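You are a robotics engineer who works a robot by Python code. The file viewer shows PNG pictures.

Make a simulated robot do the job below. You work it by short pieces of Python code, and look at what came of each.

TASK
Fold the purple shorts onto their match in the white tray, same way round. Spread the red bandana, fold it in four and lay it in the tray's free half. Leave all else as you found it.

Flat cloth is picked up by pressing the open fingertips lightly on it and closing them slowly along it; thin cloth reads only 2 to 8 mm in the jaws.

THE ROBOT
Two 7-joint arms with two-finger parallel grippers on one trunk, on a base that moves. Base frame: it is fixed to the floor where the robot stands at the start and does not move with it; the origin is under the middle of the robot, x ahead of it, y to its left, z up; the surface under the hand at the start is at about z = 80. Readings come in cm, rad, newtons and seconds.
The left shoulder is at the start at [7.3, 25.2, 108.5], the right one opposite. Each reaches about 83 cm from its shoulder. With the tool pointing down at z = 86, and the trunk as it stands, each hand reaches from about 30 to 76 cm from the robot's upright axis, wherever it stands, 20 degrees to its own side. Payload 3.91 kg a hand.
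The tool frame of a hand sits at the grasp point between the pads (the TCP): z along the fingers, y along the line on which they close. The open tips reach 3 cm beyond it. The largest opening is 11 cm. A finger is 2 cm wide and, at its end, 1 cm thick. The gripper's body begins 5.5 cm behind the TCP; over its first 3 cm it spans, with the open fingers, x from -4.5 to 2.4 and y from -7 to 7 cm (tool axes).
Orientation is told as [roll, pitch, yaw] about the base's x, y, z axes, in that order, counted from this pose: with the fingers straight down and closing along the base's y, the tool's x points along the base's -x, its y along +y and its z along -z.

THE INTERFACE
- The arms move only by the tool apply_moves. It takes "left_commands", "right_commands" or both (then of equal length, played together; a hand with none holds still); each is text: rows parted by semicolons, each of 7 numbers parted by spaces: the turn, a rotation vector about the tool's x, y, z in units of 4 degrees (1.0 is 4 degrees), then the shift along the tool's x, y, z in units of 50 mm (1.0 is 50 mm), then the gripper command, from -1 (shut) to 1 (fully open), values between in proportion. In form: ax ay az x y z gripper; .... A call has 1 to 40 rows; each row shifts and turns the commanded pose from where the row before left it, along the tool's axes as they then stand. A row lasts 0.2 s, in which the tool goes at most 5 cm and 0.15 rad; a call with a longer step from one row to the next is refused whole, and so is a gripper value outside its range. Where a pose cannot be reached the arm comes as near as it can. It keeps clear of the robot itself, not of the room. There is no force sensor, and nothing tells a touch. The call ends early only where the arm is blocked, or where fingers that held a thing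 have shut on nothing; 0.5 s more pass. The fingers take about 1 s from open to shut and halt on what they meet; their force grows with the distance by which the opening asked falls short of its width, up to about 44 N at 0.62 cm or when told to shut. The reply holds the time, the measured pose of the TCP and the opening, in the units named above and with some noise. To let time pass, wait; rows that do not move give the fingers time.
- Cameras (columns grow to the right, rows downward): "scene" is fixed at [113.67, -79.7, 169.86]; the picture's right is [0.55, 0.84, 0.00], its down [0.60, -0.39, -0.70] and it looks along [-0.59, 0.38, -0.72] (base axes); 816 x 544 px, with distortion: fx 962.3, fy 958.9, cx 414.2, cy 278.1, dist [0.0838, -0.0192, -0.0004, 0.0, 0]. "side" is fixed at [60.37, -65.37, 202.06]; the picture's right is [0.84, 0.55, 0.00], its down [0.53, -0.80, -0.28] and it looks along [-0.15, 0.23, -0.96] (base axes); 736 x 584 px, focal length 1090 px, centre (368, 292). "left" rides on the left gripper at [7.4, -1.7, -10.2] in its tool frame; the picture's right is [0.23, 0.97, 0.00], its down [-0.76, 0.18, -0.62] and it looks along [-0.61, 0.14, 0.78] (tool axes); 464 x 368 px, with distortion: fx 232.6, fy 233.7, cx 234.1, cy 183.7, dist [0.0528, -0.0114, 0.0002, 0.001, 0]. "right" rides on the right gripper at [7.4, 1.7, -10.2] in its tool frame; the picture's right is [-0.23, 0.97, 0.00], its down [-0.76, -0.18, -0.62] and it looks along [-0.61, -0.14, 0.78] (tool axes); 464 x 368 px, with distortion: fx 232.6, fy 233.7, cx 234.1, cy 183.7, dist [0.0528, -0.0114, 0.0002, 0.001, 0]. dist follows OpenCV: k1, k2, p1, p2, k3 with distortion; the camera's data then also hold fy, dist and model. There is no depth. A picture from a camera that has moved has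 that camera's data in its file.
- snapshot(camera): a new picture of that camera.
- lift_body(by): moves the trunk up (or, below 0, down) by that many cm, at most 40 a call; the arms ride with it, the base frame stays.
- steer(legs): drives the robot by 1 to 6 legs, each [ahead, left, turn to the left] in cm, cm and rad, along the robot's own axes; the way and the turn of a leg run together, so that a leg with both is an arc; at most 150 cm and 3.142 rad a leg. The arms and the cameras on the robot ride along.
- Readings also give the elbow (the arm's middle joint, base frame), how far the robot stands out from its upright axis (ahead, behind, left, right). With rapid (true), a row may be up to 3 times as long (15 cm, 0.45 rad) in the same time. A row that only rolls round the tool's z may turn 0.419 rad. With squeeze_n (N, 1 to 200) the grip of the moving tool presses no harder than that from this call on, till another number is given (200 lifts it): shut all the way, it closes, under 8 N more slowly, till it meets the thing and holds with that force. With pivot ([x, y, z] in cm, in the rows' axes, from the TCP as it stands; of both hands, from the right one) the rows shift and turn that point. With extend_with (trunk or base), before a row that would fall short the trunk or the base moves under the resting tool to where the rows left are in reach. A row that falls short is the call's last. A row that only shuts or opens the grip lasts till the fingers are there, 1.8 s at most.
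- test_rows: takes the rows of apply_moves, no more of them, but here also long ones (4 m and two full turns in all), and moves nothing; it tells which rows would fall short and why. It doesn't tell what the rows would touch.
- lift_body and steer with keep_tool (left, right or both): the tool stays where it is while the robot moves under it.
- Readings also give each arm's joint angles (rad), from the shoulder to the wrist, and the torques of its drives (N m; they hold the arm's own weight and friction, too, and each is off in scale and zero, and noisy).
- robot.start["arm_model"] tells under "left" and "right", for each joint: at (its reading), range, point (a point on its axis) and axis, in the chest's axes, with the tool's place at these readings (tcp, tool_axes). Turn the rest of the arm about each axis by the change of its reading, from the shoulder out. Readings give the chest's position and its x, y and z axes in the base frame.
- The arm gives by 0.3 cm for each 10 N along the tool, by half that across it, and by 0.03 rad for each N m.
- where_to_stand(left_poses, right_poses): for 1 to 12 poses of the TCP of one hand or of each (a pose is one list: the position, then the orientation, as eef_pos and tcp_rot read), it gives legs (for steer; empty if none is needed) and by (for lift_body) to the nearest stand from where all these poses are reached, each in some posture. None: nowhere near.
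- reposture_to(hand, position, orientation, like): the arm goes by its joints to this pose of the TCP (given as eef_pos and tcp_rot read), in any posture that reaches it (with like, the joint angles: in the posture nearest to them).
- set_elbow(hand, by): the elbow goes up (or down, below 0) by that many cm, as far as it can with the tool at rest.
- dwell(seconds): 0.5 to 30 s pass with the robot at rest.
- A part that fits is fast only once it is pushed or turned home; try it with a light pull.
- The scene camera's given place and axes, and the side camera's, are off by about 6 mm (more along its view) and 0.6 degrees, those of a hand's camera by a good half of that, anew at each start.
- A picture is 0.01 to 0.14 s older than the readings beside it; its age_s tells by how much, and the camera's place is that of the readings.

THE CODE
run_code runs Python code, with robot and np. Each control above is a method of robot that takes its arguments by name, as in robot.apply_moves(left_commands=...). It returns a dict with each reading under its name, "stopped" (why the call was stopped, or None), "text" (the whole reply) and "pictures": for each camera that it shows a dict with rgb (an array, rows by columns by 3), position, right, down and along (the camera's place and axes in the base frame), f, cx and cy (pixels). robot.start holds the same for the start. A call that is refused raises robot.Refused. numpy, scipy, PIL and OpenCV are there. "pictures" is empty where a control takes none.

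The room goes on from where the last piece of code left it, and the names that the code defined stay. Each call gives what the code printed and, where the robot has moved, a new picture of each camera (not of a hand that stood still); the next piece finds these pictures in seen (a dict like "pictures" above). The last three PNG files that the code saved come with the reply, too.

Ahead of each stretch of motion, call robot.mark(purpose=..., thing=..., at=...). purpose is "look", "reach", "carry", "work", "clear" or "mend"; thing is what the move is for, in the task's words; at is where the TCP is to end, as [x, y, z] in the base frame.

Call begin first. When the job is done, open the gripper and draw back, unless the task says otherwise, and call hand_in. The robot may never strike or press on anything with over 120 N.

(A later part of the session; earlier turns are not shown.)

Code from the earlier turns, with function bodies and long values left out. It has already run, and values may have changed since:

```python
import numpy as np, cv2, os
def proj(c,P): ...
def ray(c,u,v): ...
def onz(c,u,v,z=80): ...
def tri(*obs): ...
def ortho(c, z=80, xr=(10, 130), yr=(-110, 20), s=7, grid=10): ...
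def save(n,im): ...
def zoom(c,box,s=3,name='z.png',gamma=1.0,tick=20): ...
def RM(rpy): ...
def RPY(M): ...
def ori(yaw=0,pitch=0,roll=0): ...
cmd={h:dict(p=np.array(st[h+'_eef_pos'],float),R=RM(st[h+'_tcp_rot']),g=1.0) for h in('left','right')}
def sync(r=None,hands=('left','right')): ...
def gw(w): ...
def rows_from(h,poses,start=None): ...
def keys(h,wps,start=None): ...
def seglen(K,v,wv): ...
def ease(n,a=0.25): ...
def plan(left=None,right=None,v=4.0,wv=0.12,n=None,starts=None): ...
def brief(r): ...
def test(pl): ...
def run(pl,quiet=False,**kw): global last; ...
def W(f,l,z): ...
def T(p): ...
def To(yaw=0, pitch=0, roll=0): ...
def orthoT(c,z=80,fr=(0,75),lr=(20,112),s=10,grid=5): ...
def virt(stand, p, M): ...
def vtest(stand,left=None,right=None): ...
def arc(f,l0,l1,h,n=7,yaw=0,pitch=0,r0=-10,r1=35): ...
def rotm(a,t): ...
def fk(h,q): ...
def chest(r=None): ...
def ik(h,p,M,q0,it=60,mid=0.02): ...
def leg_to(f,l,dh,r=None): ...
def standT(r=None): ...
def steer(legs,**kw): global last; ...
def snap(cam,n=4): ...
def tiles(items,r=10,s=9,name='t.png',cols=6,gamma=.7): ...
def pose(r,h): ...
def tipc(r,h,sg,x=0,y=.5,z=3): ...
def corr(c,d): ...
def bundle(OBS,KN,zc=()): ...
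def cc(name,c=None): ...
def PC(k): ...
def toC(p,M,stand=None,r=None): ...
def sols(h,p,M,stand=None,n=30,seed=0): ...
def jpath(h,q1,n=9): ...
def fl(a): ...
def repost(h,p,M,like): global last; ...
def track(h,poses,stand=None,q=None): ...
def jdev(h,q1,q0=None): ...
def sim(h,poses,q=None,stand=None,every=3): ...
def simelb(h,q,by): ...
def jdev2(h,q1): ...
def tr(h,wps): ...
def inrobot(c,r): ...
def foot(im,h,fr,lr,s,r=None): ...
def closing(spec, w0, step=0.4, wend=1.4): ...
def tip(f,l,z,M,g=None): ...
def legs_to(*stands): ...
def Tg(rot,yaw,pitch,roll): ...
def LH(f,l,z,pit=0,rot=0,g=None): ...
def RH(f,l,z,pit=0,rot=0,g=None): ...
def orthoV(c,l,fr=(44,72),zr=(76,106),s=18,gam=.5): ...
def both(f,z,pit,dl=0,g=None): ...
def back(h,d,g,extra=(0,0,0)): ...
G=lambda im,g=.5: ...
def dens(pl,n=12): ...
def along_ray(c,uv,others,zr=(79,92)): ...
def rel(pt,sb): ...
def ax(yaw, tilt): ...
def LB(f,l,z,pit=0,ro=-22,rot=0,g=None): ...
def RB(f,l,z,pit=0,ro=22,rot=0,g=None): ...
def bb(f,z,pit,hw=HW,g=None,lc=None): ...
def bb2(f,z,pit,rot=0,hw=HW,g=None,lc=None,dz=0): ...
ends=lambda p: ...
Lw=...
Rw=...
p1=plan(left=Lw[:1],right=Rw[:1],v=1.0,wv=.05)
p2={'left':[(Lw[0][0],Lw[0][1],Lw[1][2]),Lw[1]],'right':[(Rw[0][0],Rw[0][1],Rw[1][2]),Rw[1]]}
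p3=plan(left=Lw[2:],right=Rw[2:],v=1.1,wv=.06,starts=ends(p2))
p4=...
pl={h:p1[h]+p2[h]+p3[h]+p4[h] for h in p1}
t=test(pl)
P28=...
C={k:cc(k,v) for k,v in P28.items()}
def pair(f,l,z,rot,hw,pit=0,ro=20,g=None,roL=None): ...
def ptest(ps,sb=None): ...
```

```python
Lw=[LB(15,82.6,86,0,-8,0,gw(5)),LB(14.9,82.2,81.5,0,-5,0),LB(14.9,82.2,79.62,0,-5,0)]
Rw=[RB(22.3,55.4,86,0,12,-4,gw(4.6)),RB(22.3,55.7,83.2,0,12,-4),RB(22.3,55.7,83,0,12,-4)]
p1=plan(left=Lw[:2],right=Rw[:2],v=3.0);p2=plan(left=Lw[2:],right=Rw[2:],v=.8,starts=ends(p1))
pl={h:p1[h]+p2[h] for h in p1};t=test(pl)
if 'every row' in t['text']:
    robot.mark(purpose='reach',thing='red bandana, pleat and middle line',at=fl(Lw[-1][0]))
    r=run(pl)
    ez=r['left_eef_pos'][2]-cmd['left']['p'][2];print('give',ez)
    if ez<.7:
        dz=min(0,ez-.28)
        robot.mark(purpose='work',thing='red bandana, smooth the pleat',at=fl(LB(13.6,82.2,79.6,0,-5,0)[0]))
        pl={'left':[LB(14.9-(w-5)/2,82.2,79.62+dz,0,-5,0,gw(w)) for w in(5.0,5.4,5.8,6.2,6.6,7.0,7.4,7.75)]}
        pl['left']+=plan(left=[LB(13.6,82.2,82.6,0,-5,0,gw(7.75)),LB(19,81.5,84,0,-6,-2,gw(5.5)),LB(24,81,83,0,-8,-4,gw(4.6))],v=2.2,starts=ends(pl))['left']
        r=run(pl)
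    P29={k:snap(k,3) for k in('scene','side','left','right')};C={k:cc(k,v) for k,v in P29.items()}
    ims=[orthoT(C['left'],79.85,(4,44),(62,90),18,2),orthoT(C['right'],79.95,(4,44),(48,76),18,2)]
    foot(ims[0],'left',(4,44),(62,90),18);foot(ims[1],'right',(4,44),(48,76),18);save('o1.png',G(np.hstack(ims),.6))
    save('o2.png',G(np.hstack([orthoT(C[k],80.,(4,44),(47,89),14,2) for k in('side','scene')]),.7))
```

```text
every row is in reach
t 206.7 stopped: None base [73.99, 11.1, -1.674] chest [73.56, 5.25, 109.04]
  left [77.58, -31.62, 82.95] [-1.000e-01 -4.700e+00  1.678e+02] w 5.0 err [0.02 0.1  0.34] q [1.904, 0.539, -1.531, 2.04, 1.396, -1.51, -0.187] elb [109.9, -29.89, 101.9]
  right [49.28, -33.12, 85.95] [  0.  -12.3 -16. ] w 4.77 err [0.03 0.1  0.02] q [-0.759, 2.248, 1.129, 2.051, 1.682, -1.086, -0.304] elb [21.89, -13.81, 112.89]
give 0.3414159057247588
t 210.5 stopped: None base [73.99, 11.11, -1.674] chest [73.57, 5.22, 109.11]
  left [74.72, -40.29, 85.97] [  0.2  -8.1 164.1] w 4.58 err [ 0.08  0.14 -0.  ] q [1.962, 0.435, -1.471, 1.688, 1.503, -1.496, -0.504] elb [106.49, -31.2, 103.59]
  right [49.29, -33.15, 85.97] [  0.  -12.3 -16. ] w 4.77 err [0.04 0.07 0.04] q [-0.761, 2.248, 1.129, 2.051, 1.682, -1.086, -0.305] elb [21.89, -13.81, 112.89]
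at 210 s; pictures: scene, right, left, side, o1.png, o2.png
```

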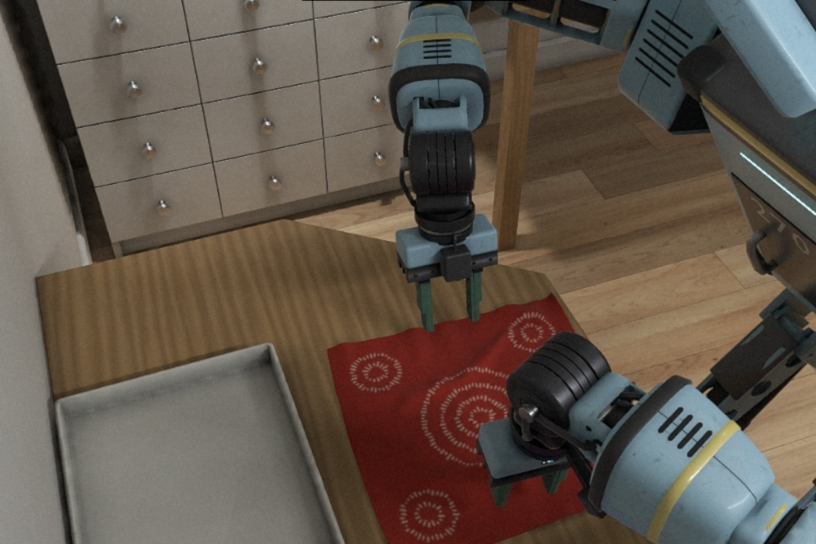

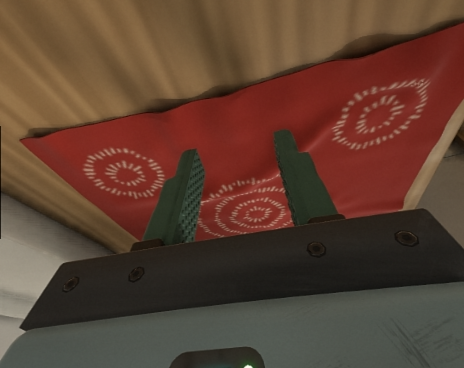

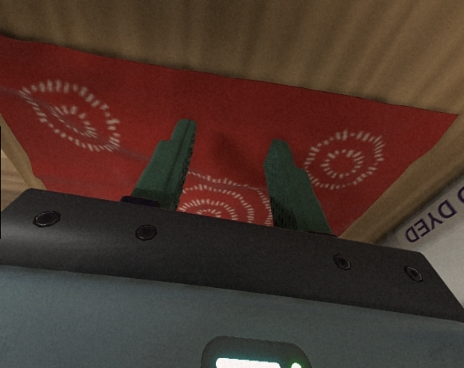

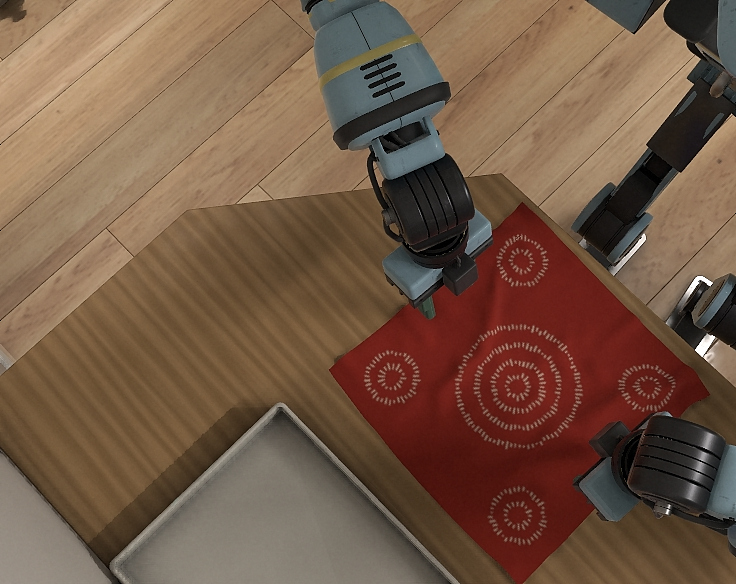

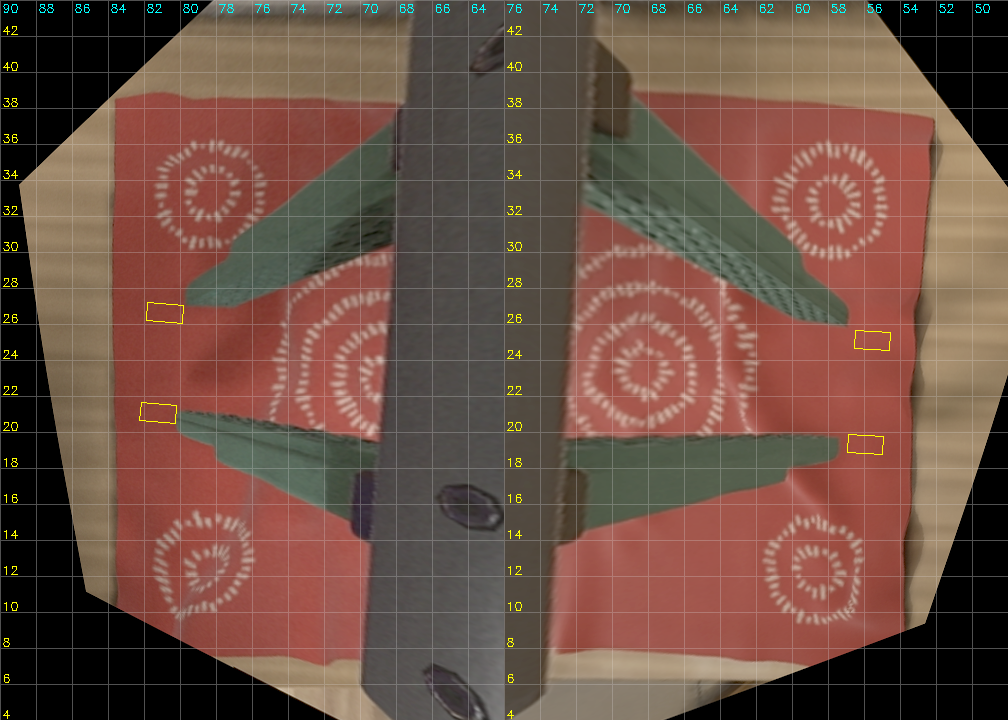

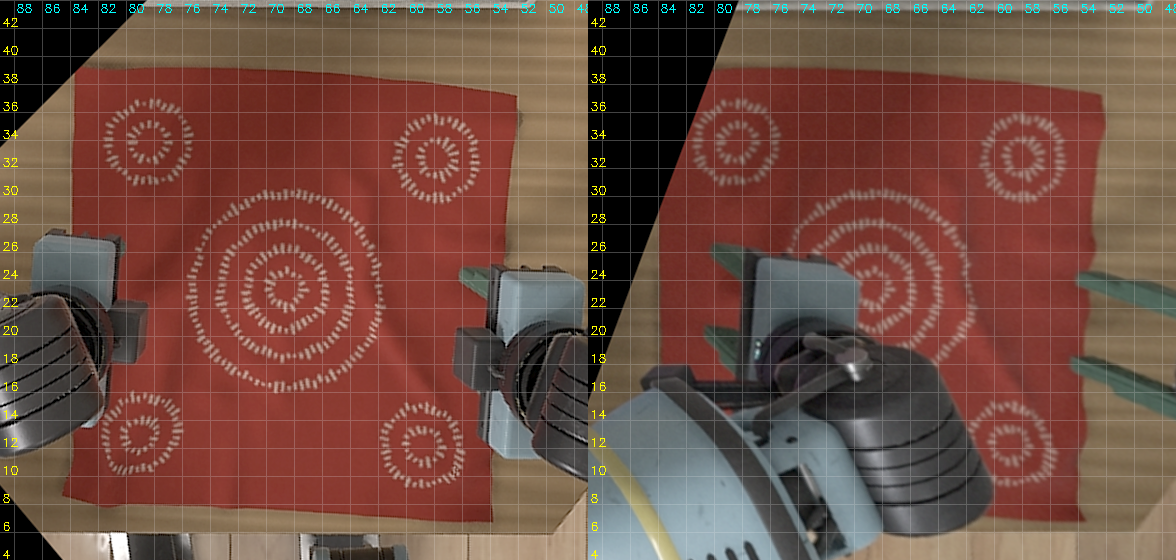

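```python
last=robot.dwell(seconds=1.0)
Lw=[LB(23.35,81,81,0,-8,-2),LB(23.35,81,79.68,0,-8,-2)];Rw=[RB(22.35,55.7,81.2,0,12,-2),RB(22.35,55.7,79.85,0,12,-2)]
robot.mark(purpose='reach',thing='red bandana, middle line',at=fl(Lw[-1][0]))
r=run(plan(left=Lw,right=Rw,v=1.0))
ez={h:r[h+'_eef_pos'][2]-cmd[h]['p'][2] for h in cmd};print(ez)
if all(.05<e<.8 for e in ez.values()):
    robot.mark(purpose='work',thing='red bandana, first fold',at=fl(Lw[-1][0]))
    r=run(closing({h:((0,0,ez[h]-.33),(0,0,-.05)) for h in cmd},4.6,0.35,1.3),squeeze_n=15)
```

```text
t 212.9 stopped: None base [73.98, 11.1, -1.674] chest [73.57, 5.27, 109.12]
  left [74.84, -39.68, 82.99] [ 1.000e-01 -8.000e+00  1.661e+02] w 4.56 err [0.06 0.1  0.34] q [1.909, 0.442, -1.496, 1.7, 1.449, -1.457, -0.463] elb [106.8, -30.78, 101.9]
  right [49.29, -33.26, 83.19] [ -0.3 -12.3 -13.9] w 4.48 err [0.06 0.03 0.41] q [-0.808, 2.267, 1.094, 2.03, 1.634, -1.03, -0.339] elb [22.21, -14.49, 111.8]
{'left': np.float64(0.339195793775275), 'right': np.float64(0.40555719779857213)}
t 223.7 stopped: None base [73.98, 11.1, -1.674] chest [73.57, 5.31, 109.2]
  left [74.82, -39.64, 83.05] [  0.3  -8.1 166. ] w 0.42 err [0.04 0.14 0.44] q [1.915, 0.443, -1.506, 1.703, 1.452, -1.445, -0.463] elb [106.81, -30.8, 102.2]
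  right [49.31, -33.26, 83.19] [ -0.5 -12.  -13.7] w 0.25 err [0.08 0.03 0.38] q [-0.815, 2.269, 1.1, 2.028, 1.627, -1.035, -0.337] elb [22.3, -14.49, 111.8]
at 224 s; pictures: scene, right, left, side
```

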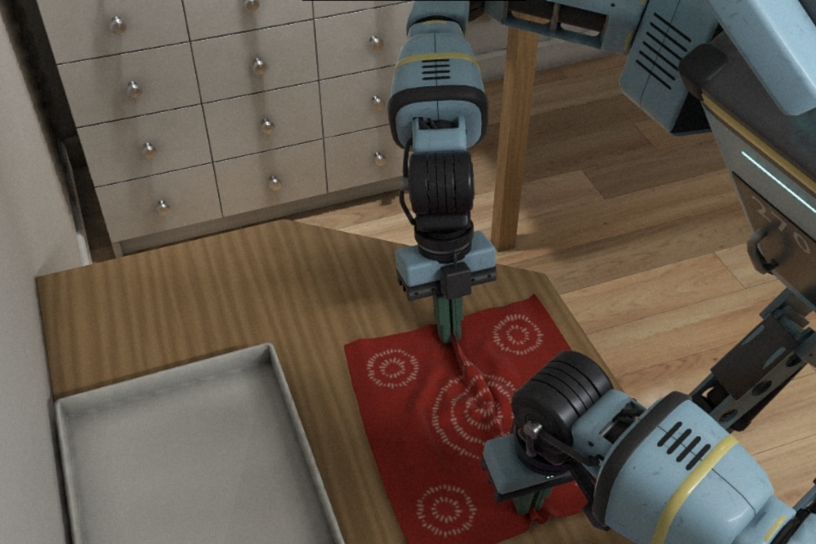

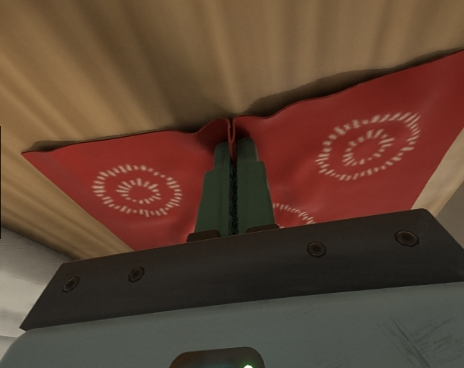

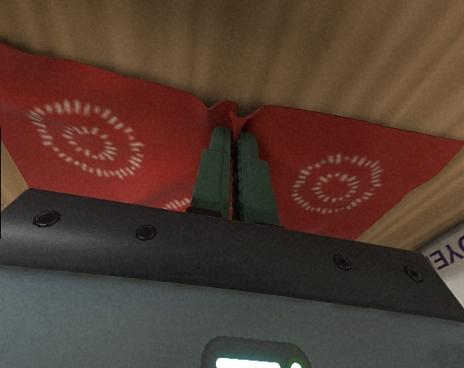

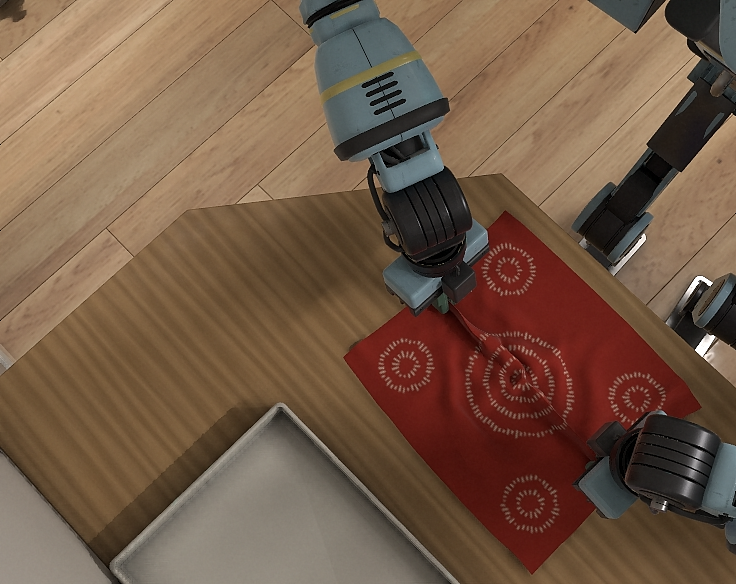

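```python
ROT=-16;u=np.array([np.cos(np.radians(ROT)),np.sin(np.radians(ROT))]);FIN=np.array([28.8,63.0])
def dr(s,z,pit,g=None,hw=12.9): p=FIN+s*u;return pair(p[0],p[1],z,ROT,hw,pit,12,g,8)
lift=[pair(22.8,68.35,84,-2.3,12.7,0,12,None,8),pair(20,68,92,-6,12.85,5,12,None,8),dr(-17,95.3,16)]
drape=[dr(-13.5,92.8,18),dr(-8,88.5,22),dr(-3,84.2,25),dr(0,81.7,26)]
print(ptest(lift+drape+[dr(3.5,81.4,20),dr(3,92,10)])[:400]);track('right',[lift[-1][1][:2],drape[-1][1][:2],dr(3.5,81.4,20)[1][:2]])
c2=FIN-5.6*u;print(c2)
for sb in[(-26.26,70.07,6.1),(-26,70,12),(-25,68,14),(-24,70,12)]:
    print(sb,ptest([pair(*c2,92,90+ROT,8),pair(*c2,86,90+ROT,5.2),pair(*c2,80.2,90+ROT,5.2),pair(*c2,97,90+ROT,5.2)],sb)[:150])
pl=plan(left=[w[0] for w in lift],right=[w[1] for w in lift],v=2.0);t=test(pl)
if 'every row' in t['text']:
    robot.mark(purpose='work',thing='red bandana, first fold',at=fl(drape[-1][0][0]))
    r=run(pl)
```

```text
left hand would fall short: row 7, 8, 9 (row 7: the arm would meet the robot's body; short by 3.4 cm and 0.017 rad; no clear posture reaches the last pose from here; it does with the base 10.0 cm ahead and 0.0 to the left; it does with the tool turned by [-0.227, 0.122, 0.035] rad about the base axes; with extend_with the robot looks for a place from which the rows are in reach)
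   [ 9.5 54.5 98.1] [-0.34  2.11  1.07  2.34  2.19 -1.22 -0.03] err 0.00
   [26.3 49.6 84.3] [-0.8   2.32  1.01  1.56  2.26 -1.27 -0.66] err 0.00
   [29.4 48.8 84.2] [-0.8   2.34  1.01  1.5   2.2  -1.24 -0.69] err 0.00
[23.4169345  64.54356919]
(-26.26, 70.07, 6.1) right hand would fall short: row 1, 2, 3, 4 (row 1: joint 2 at its end (1 is at the shoulder); short by 4.2 cm and 0.332 rad; another posture of the a
(-26, 70, 12) every row is in reach
(-25, 68, 14) every row is in reach
(-24, 70, 12) every row is in reach
every row is in reach
t 227.1 stopped: None base [73.99, 11.1, -1.674] chest [73.57, 5.25, 109.25]
  left [75.02, -33.09, 98.22] [-16.1  -7.4 154.1] w 0.25 err [0.03 0.14 0.06] q [2.175, 0.368, -1.408, 1.689, 1.963, -1.791, -0.543] elb [104.4, -31.8, 110.7]
  right [51.31, -20.54, 98.15] [ 16.2 -11.4 -31.2] w 0.25 err [0.01 0.08 0.03] q [-0.501, 2.072, 1.267, 2.344, 2.135, -1.302, 0.028] elb [19.01, -7.4, 116.81]
at 227 s; pictures: scene, right, left, side
```

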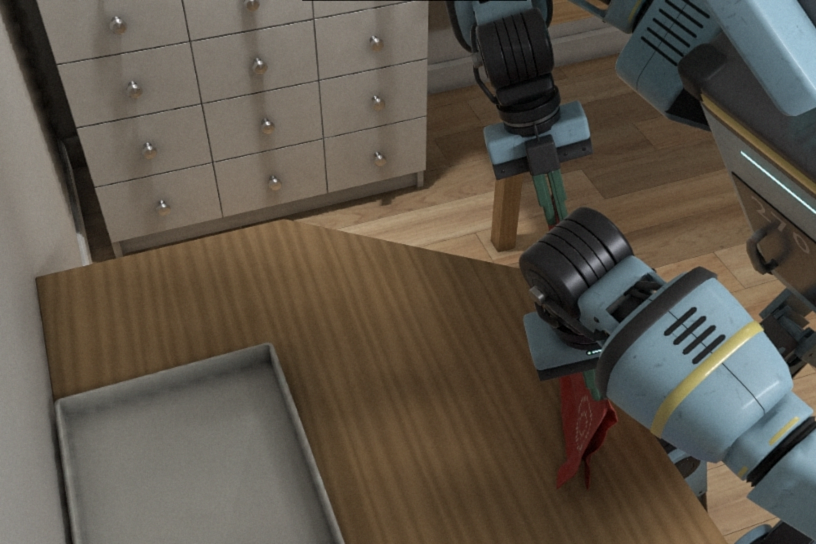

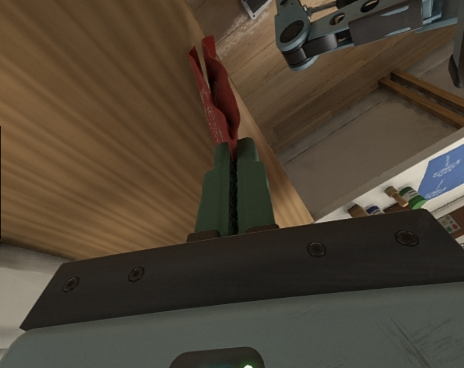

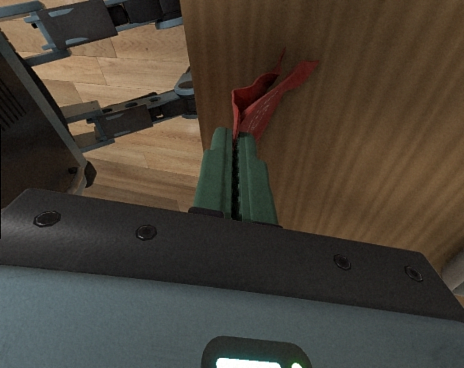

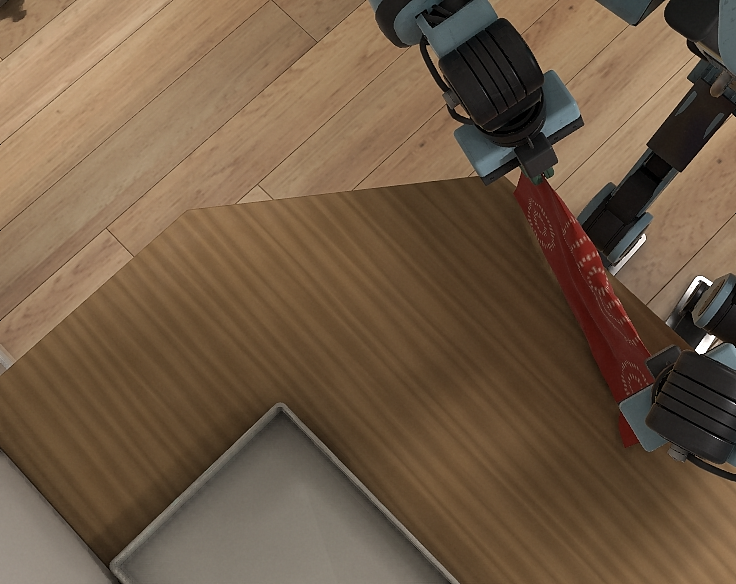

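```python
P30={k:snap(k,2) for k in('scene','side','left','right')};C={k:cc(k,v) for k,v in P30.items()}
for n,o in[('farL',((C['scene'],556,487),(C['side'],624,446),(C['left'],320,62))),('nearL',((C['scene'],587,490),(C['left'],285,47)))]:
    p,e=tri(*o);print(n,T(p).round(2),np.round(e,2))
for h in cmd: print(h,T(tipc(last,h,0)).round(2))
save('a.png',np.hstack([orthoV(C['left'],82.5,(8,24),(78,100),30),orthoV(C['right'],52.5,(0,16),(78,100),30)]))
drape=[dr(-13.5,92.8,16),dr(-8,88.5,16),dr(-3,84.2,15),dr(0,81.7,14)]
print(ptest(drape+[dr(3.2,81.4,6),dr(2,92,2)])[:400])
```

```text
farL [20.35 81.38 82.09] [0.08 0.14 0.17]
nearL [16.73 82.03 80.42] [0.1 0.1]
left [15.87 80.1  95.36]
right [ 8.82 55.27 95.33]
every row is in reach
at 230 s; pictures: scene, side, a.png
```

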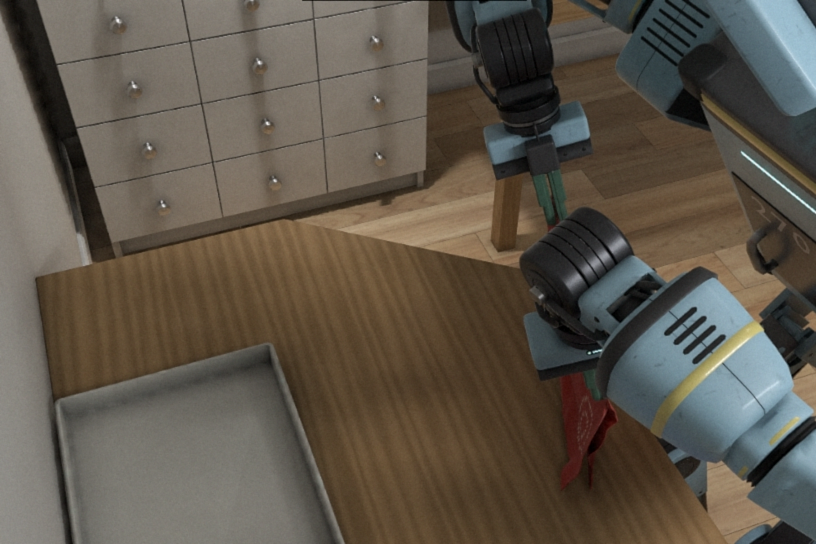

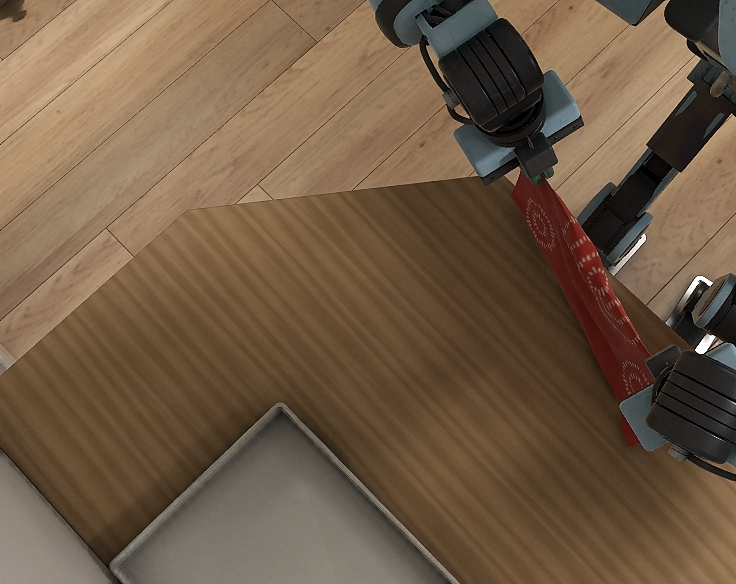

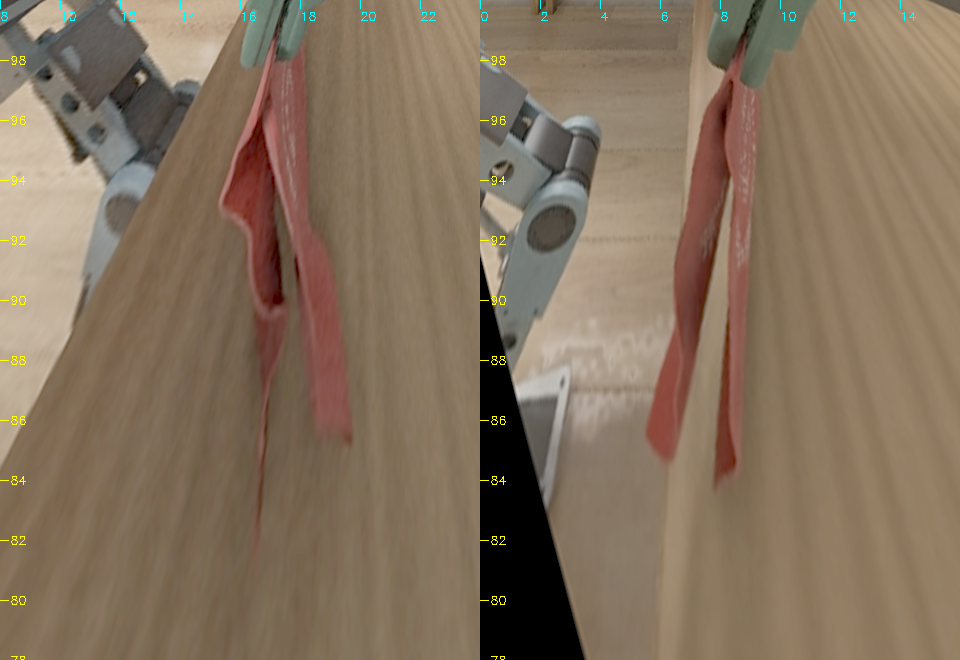

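```python
drape=[dr(-15.8,93.9,16),dr(-11.5,91.8,16),dr(-6.8,88.3,16),dr(-2.7,84.4,15),dr(0,81.7,14)]
pl=plan(left=[w[0] for w in drape],right=[w[1] for w in drape],v=1.7);t=test(pl)
if 'every row' in t['text']:
    r=run(pl)
    P31={k:snap(k,2) for k in('scene','side','left','right')};C={k:cc(k,v) for k,v in P31.items()}
    save('o2.png',G(np.hstack([orthoT(C[k],80.1,(4,44),(44,86),14,2) for k in('side','scene')]),.7))
    save('a.png',np.hstack([zoom(P31['right'],(200,20,464,240),2,None,.5),zoom(P31['left'],(0,20,300,240),2,None,.5)]))
```

```text
every row is in reach
t 233.5 stopped: None base [73.99, 11.11, -1.674] chest [73.58, 5.24, 109.2]
  left [67.09, -48.01, 84.67] [-14.   -7.5 153.8] w 0.25 err [0.03 0.15 0.09] q [2.012, -0.119, -1.543, 0.625, 1.693, -1.691, -1.189] elb [88.21, -30.71, 105.0]
  right [43.37, -35.45, 84.57] [ 14.  -11.6 -30.6] w 0.25 err [0.01 0.1  0.02] q [-0.817, 2.213, 1.117, 1.77, 1.967, -1.18, -0.473] elb [21.21, -13.1, 111.51]
at 233 s; pictures: scene, right, left, side, o2.png, a.png
```

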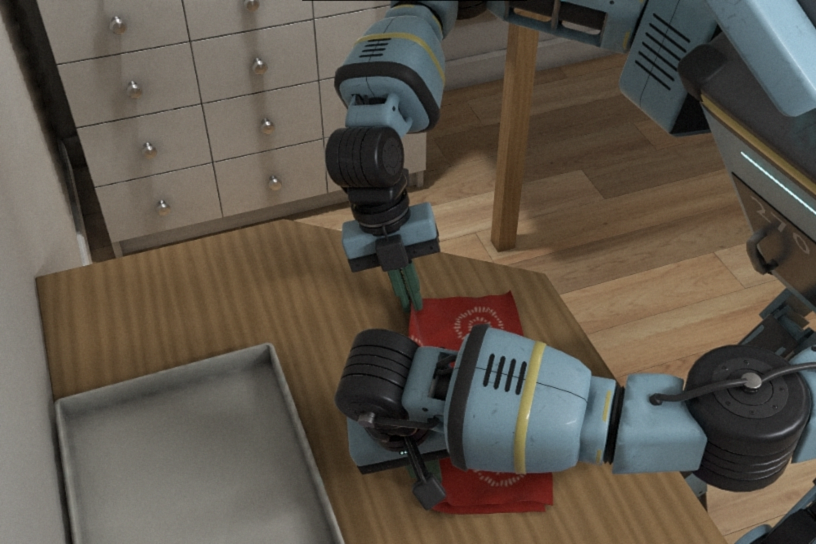

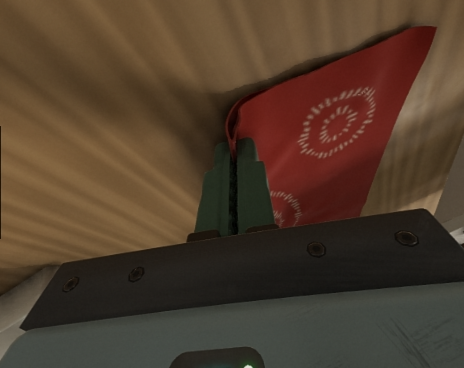

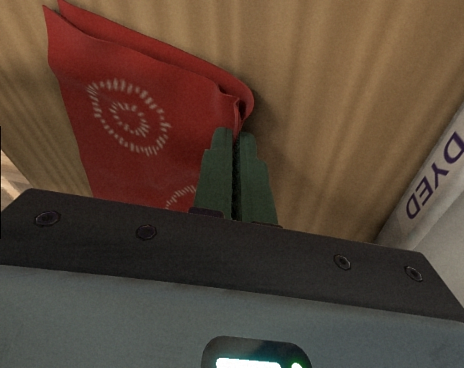

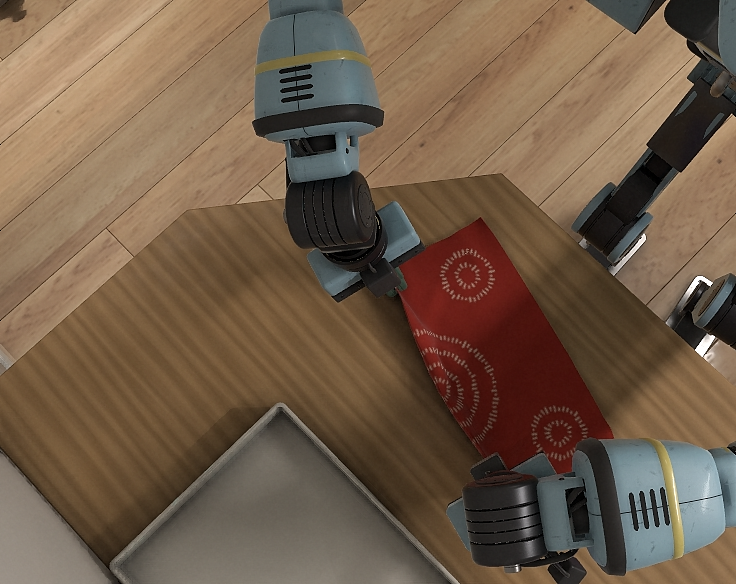

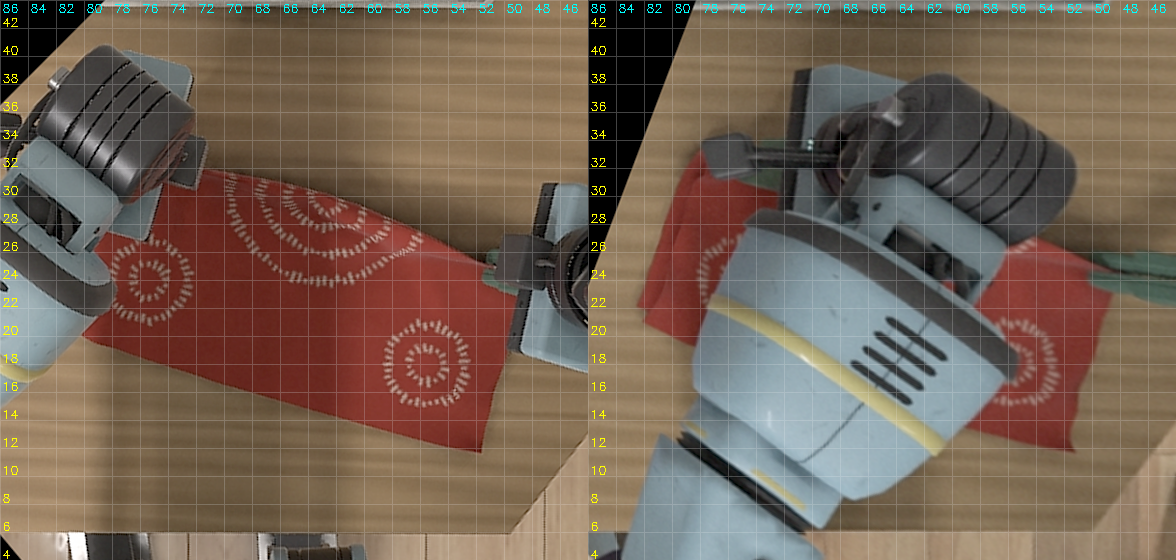

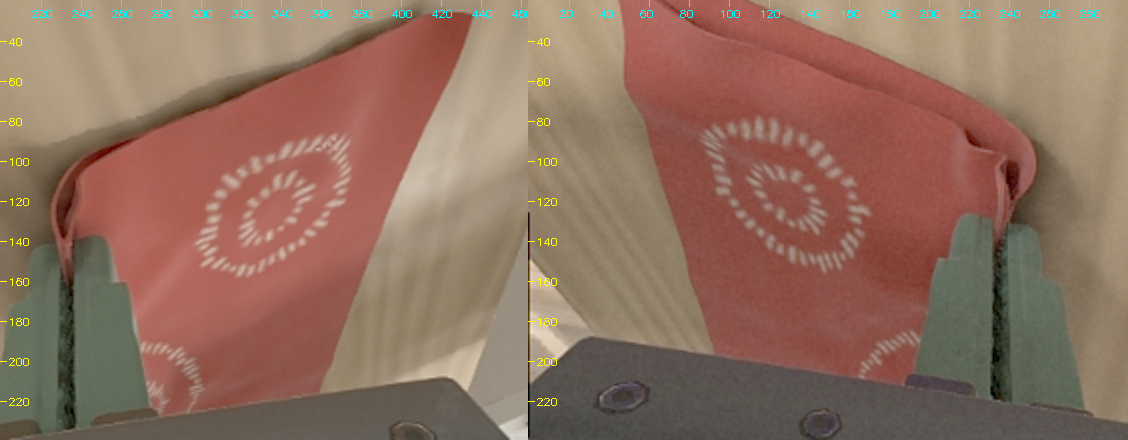

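```python
a,b,c=dr(0.2,81.55,14,gw(1.5)),dr(.4,81.4,13,gw(1.6)),dr(3.4,81.2,6,gw(1.8))
p2={'left':[a[0],b[0]],'right':[a[1],b[1]]}
p3=plan(left=[c[0]],right=[c[1]],v=.9,wv=.05,starts=ends(p2))
d=dr(3.6,86,3,gw(3.5))
p4=plan(left=[d[0],LB(22,82,95,0,-15,10,gw(5))],right=[d[1],RB(29,50,95,0,15,10,gw(5))],v=3.5,starts=ends(p3))
pl={h:p2[h]+p3[h]+p4[h] for h in p2};t=test(pl)
if 'every row' in t['text']:
    robot.mark(purpose='clear',thing='red bandana, let go of the first fold',at=fl(pl['left'][-1][0]))
    r=run(pl)
    P32={k:snap(k,2) for k in('scene','side','left','right')};C={k:cc(k,v) for k,v in P32.items()}
    save('o2.png',G(np.hstack([orthoT(C[k],80.1,(6,42),(44,86),15,2) for k in('side','scene')]),.7))
    save('o1.png',G(np.hstack([orthoT(C[k],80.1,(6,42),(44,86),15,2) for k in('left','right')]),.6))
```

```text
every row is in reach
t 236.9 stopped: None base [73.98, 11.11, -1.674] chest [73.57, 5.21, 109.1]
  left [76.46, -38.47, 97.94] [  0.2 -14.8 177.8] w 4.85 err [0.05 0.13 0.04] q [2.18, 0.557, -1.405, 1.827, 1.731, -1.497, -0.218] elb [110.4, -30.2, 110.5]
  right [42.13, -38.72, 97.98] [ -0.1 -14.9  -2. ] w 4.85 err [0.03 0.01 0.08] q [-0.637, 2.21, 1.279, 1.705, 2.007, -1.405, -0.918] elb [21.31, -12.09, 115.7]
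at 237 s; pictures: scene, right, left, side, o2.png, o1.png
```

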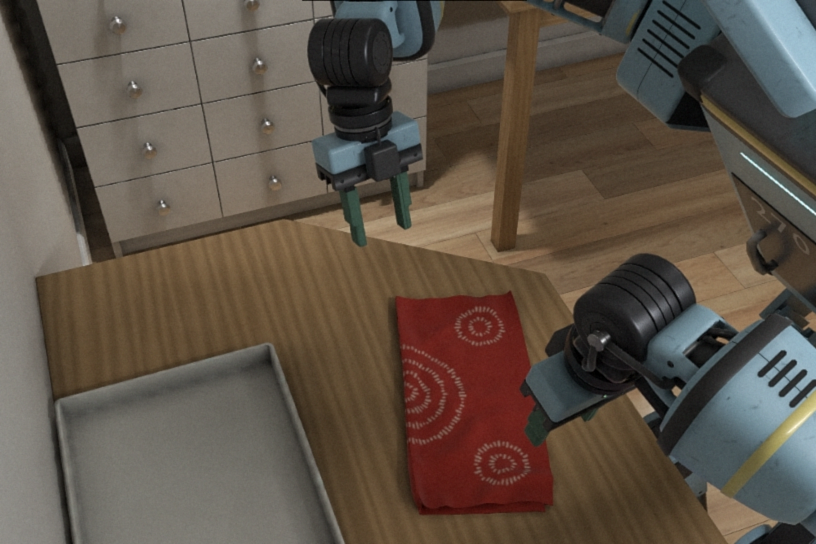

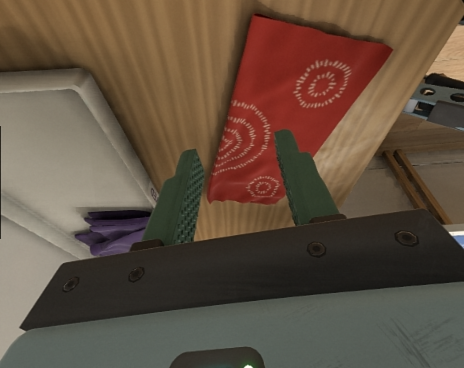

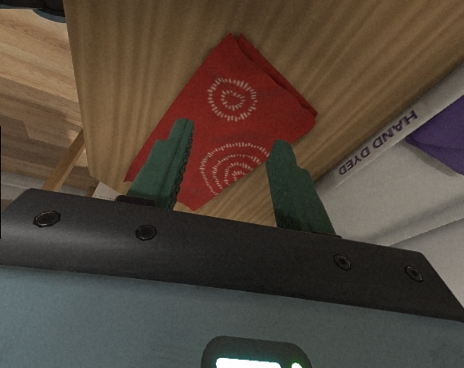

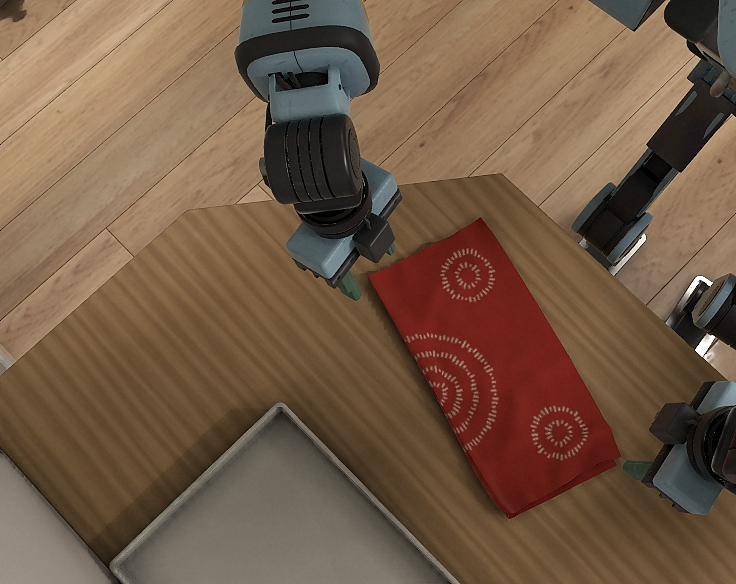

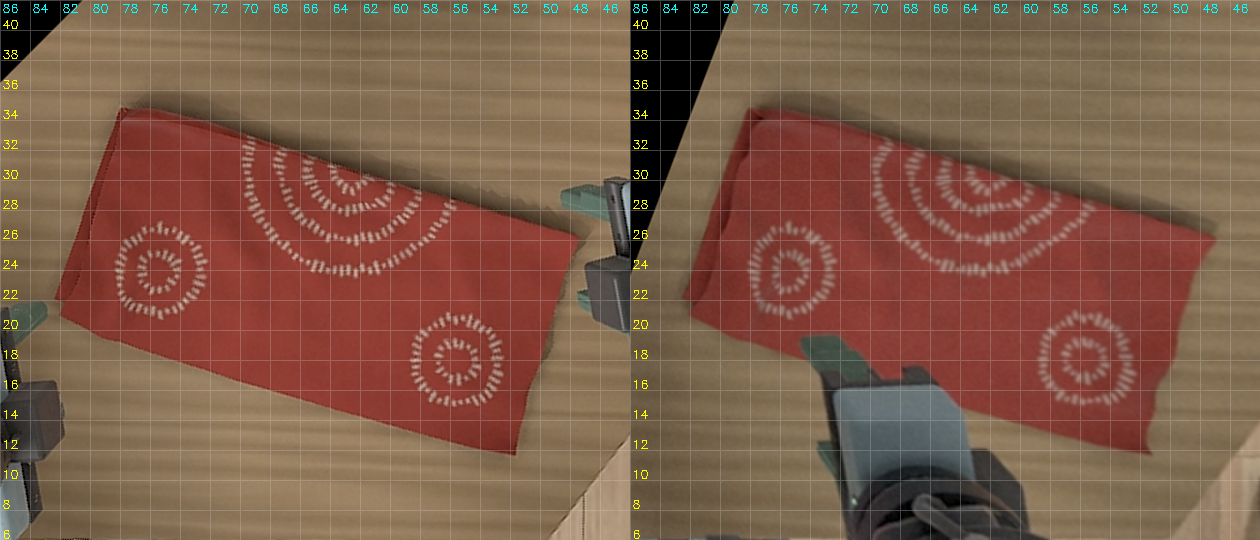

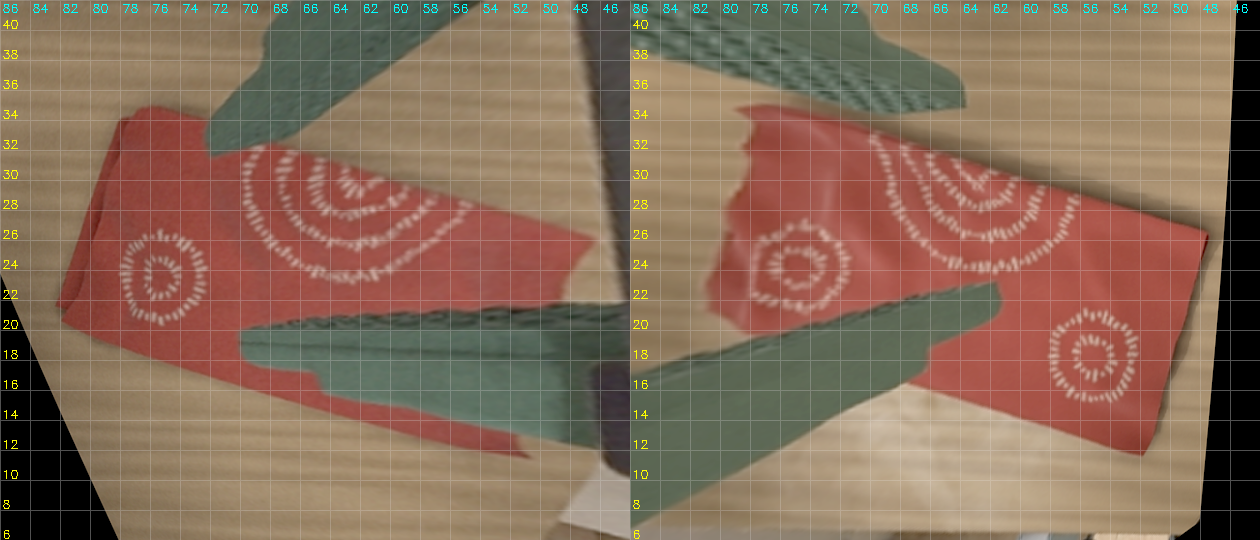

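```python
print(standT())
```

```text
(array([-26.25,  70.05]), np.float64(6.09))
at 237 s; pictures: none, as the robot has not moved
```

```python
S=cc('side',snap('side'));C=cc('scene',snap('scene'))
save('a.png',G(orthoT(S,79.9,(0,75),(35,110),12),0.8))
save('b.png',G(orthoT(C,79.9,(0,75),(35,110),12),0.8))
save('c.png',C['rgb'])
print(last['text'])
```

```text
time_s: 236.9
left_eef_pos: [76.46, -38.47, 97.94]
left_tcp_rot: [0.003, -0.259, 3.103]
left_grip_width: 4.85
left_joint angles: [2.18, 0.557, -1.405, 1.827, 1.731, -1.497, -0.218]
left_joint torques: [15.71, 0.43, 7.87, -1.47, 0.01, 0.03, 0.03]
left_elbow: [110.4, -30.2, 110.5]
right_eef_pos: [42.13, -38.72, 97.98]
right_tcp_rot: [-0.001, -0.26, -0.035]
right_grip_width: 4.85
right_joint angles: [-0.637, 2.21, 1.279, 1.705, 2.007, -1.405, -0.918]
right_joint torques: [13.39, 5.26, 9.02, -3.52, 0.27, 0.09, 0.0]
right_elbow: [21.31, -12.09, 115.7]
left joints allow a turn about the tool's z of: [2.793, -3.316]
right joints allow a turn about the tool's z of: [4.189, -2.094]
trunk travel left (down, up): [-34.5, 16.9]
robot x, y, heading: [73.98, 11.11, -1.674]
stands out: [58.0, 31.0, 47.0, 58.0]
chest position: [73.57, 5.21, 109.1]
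chest axes: [[-0.0875, -0.8519, -0.5164], [0.9948, -0.1022, 0.0], [-0.0528, -0.5137, 0.8564]]
at 237 s; pictures: a.png, b.png, c.png
```

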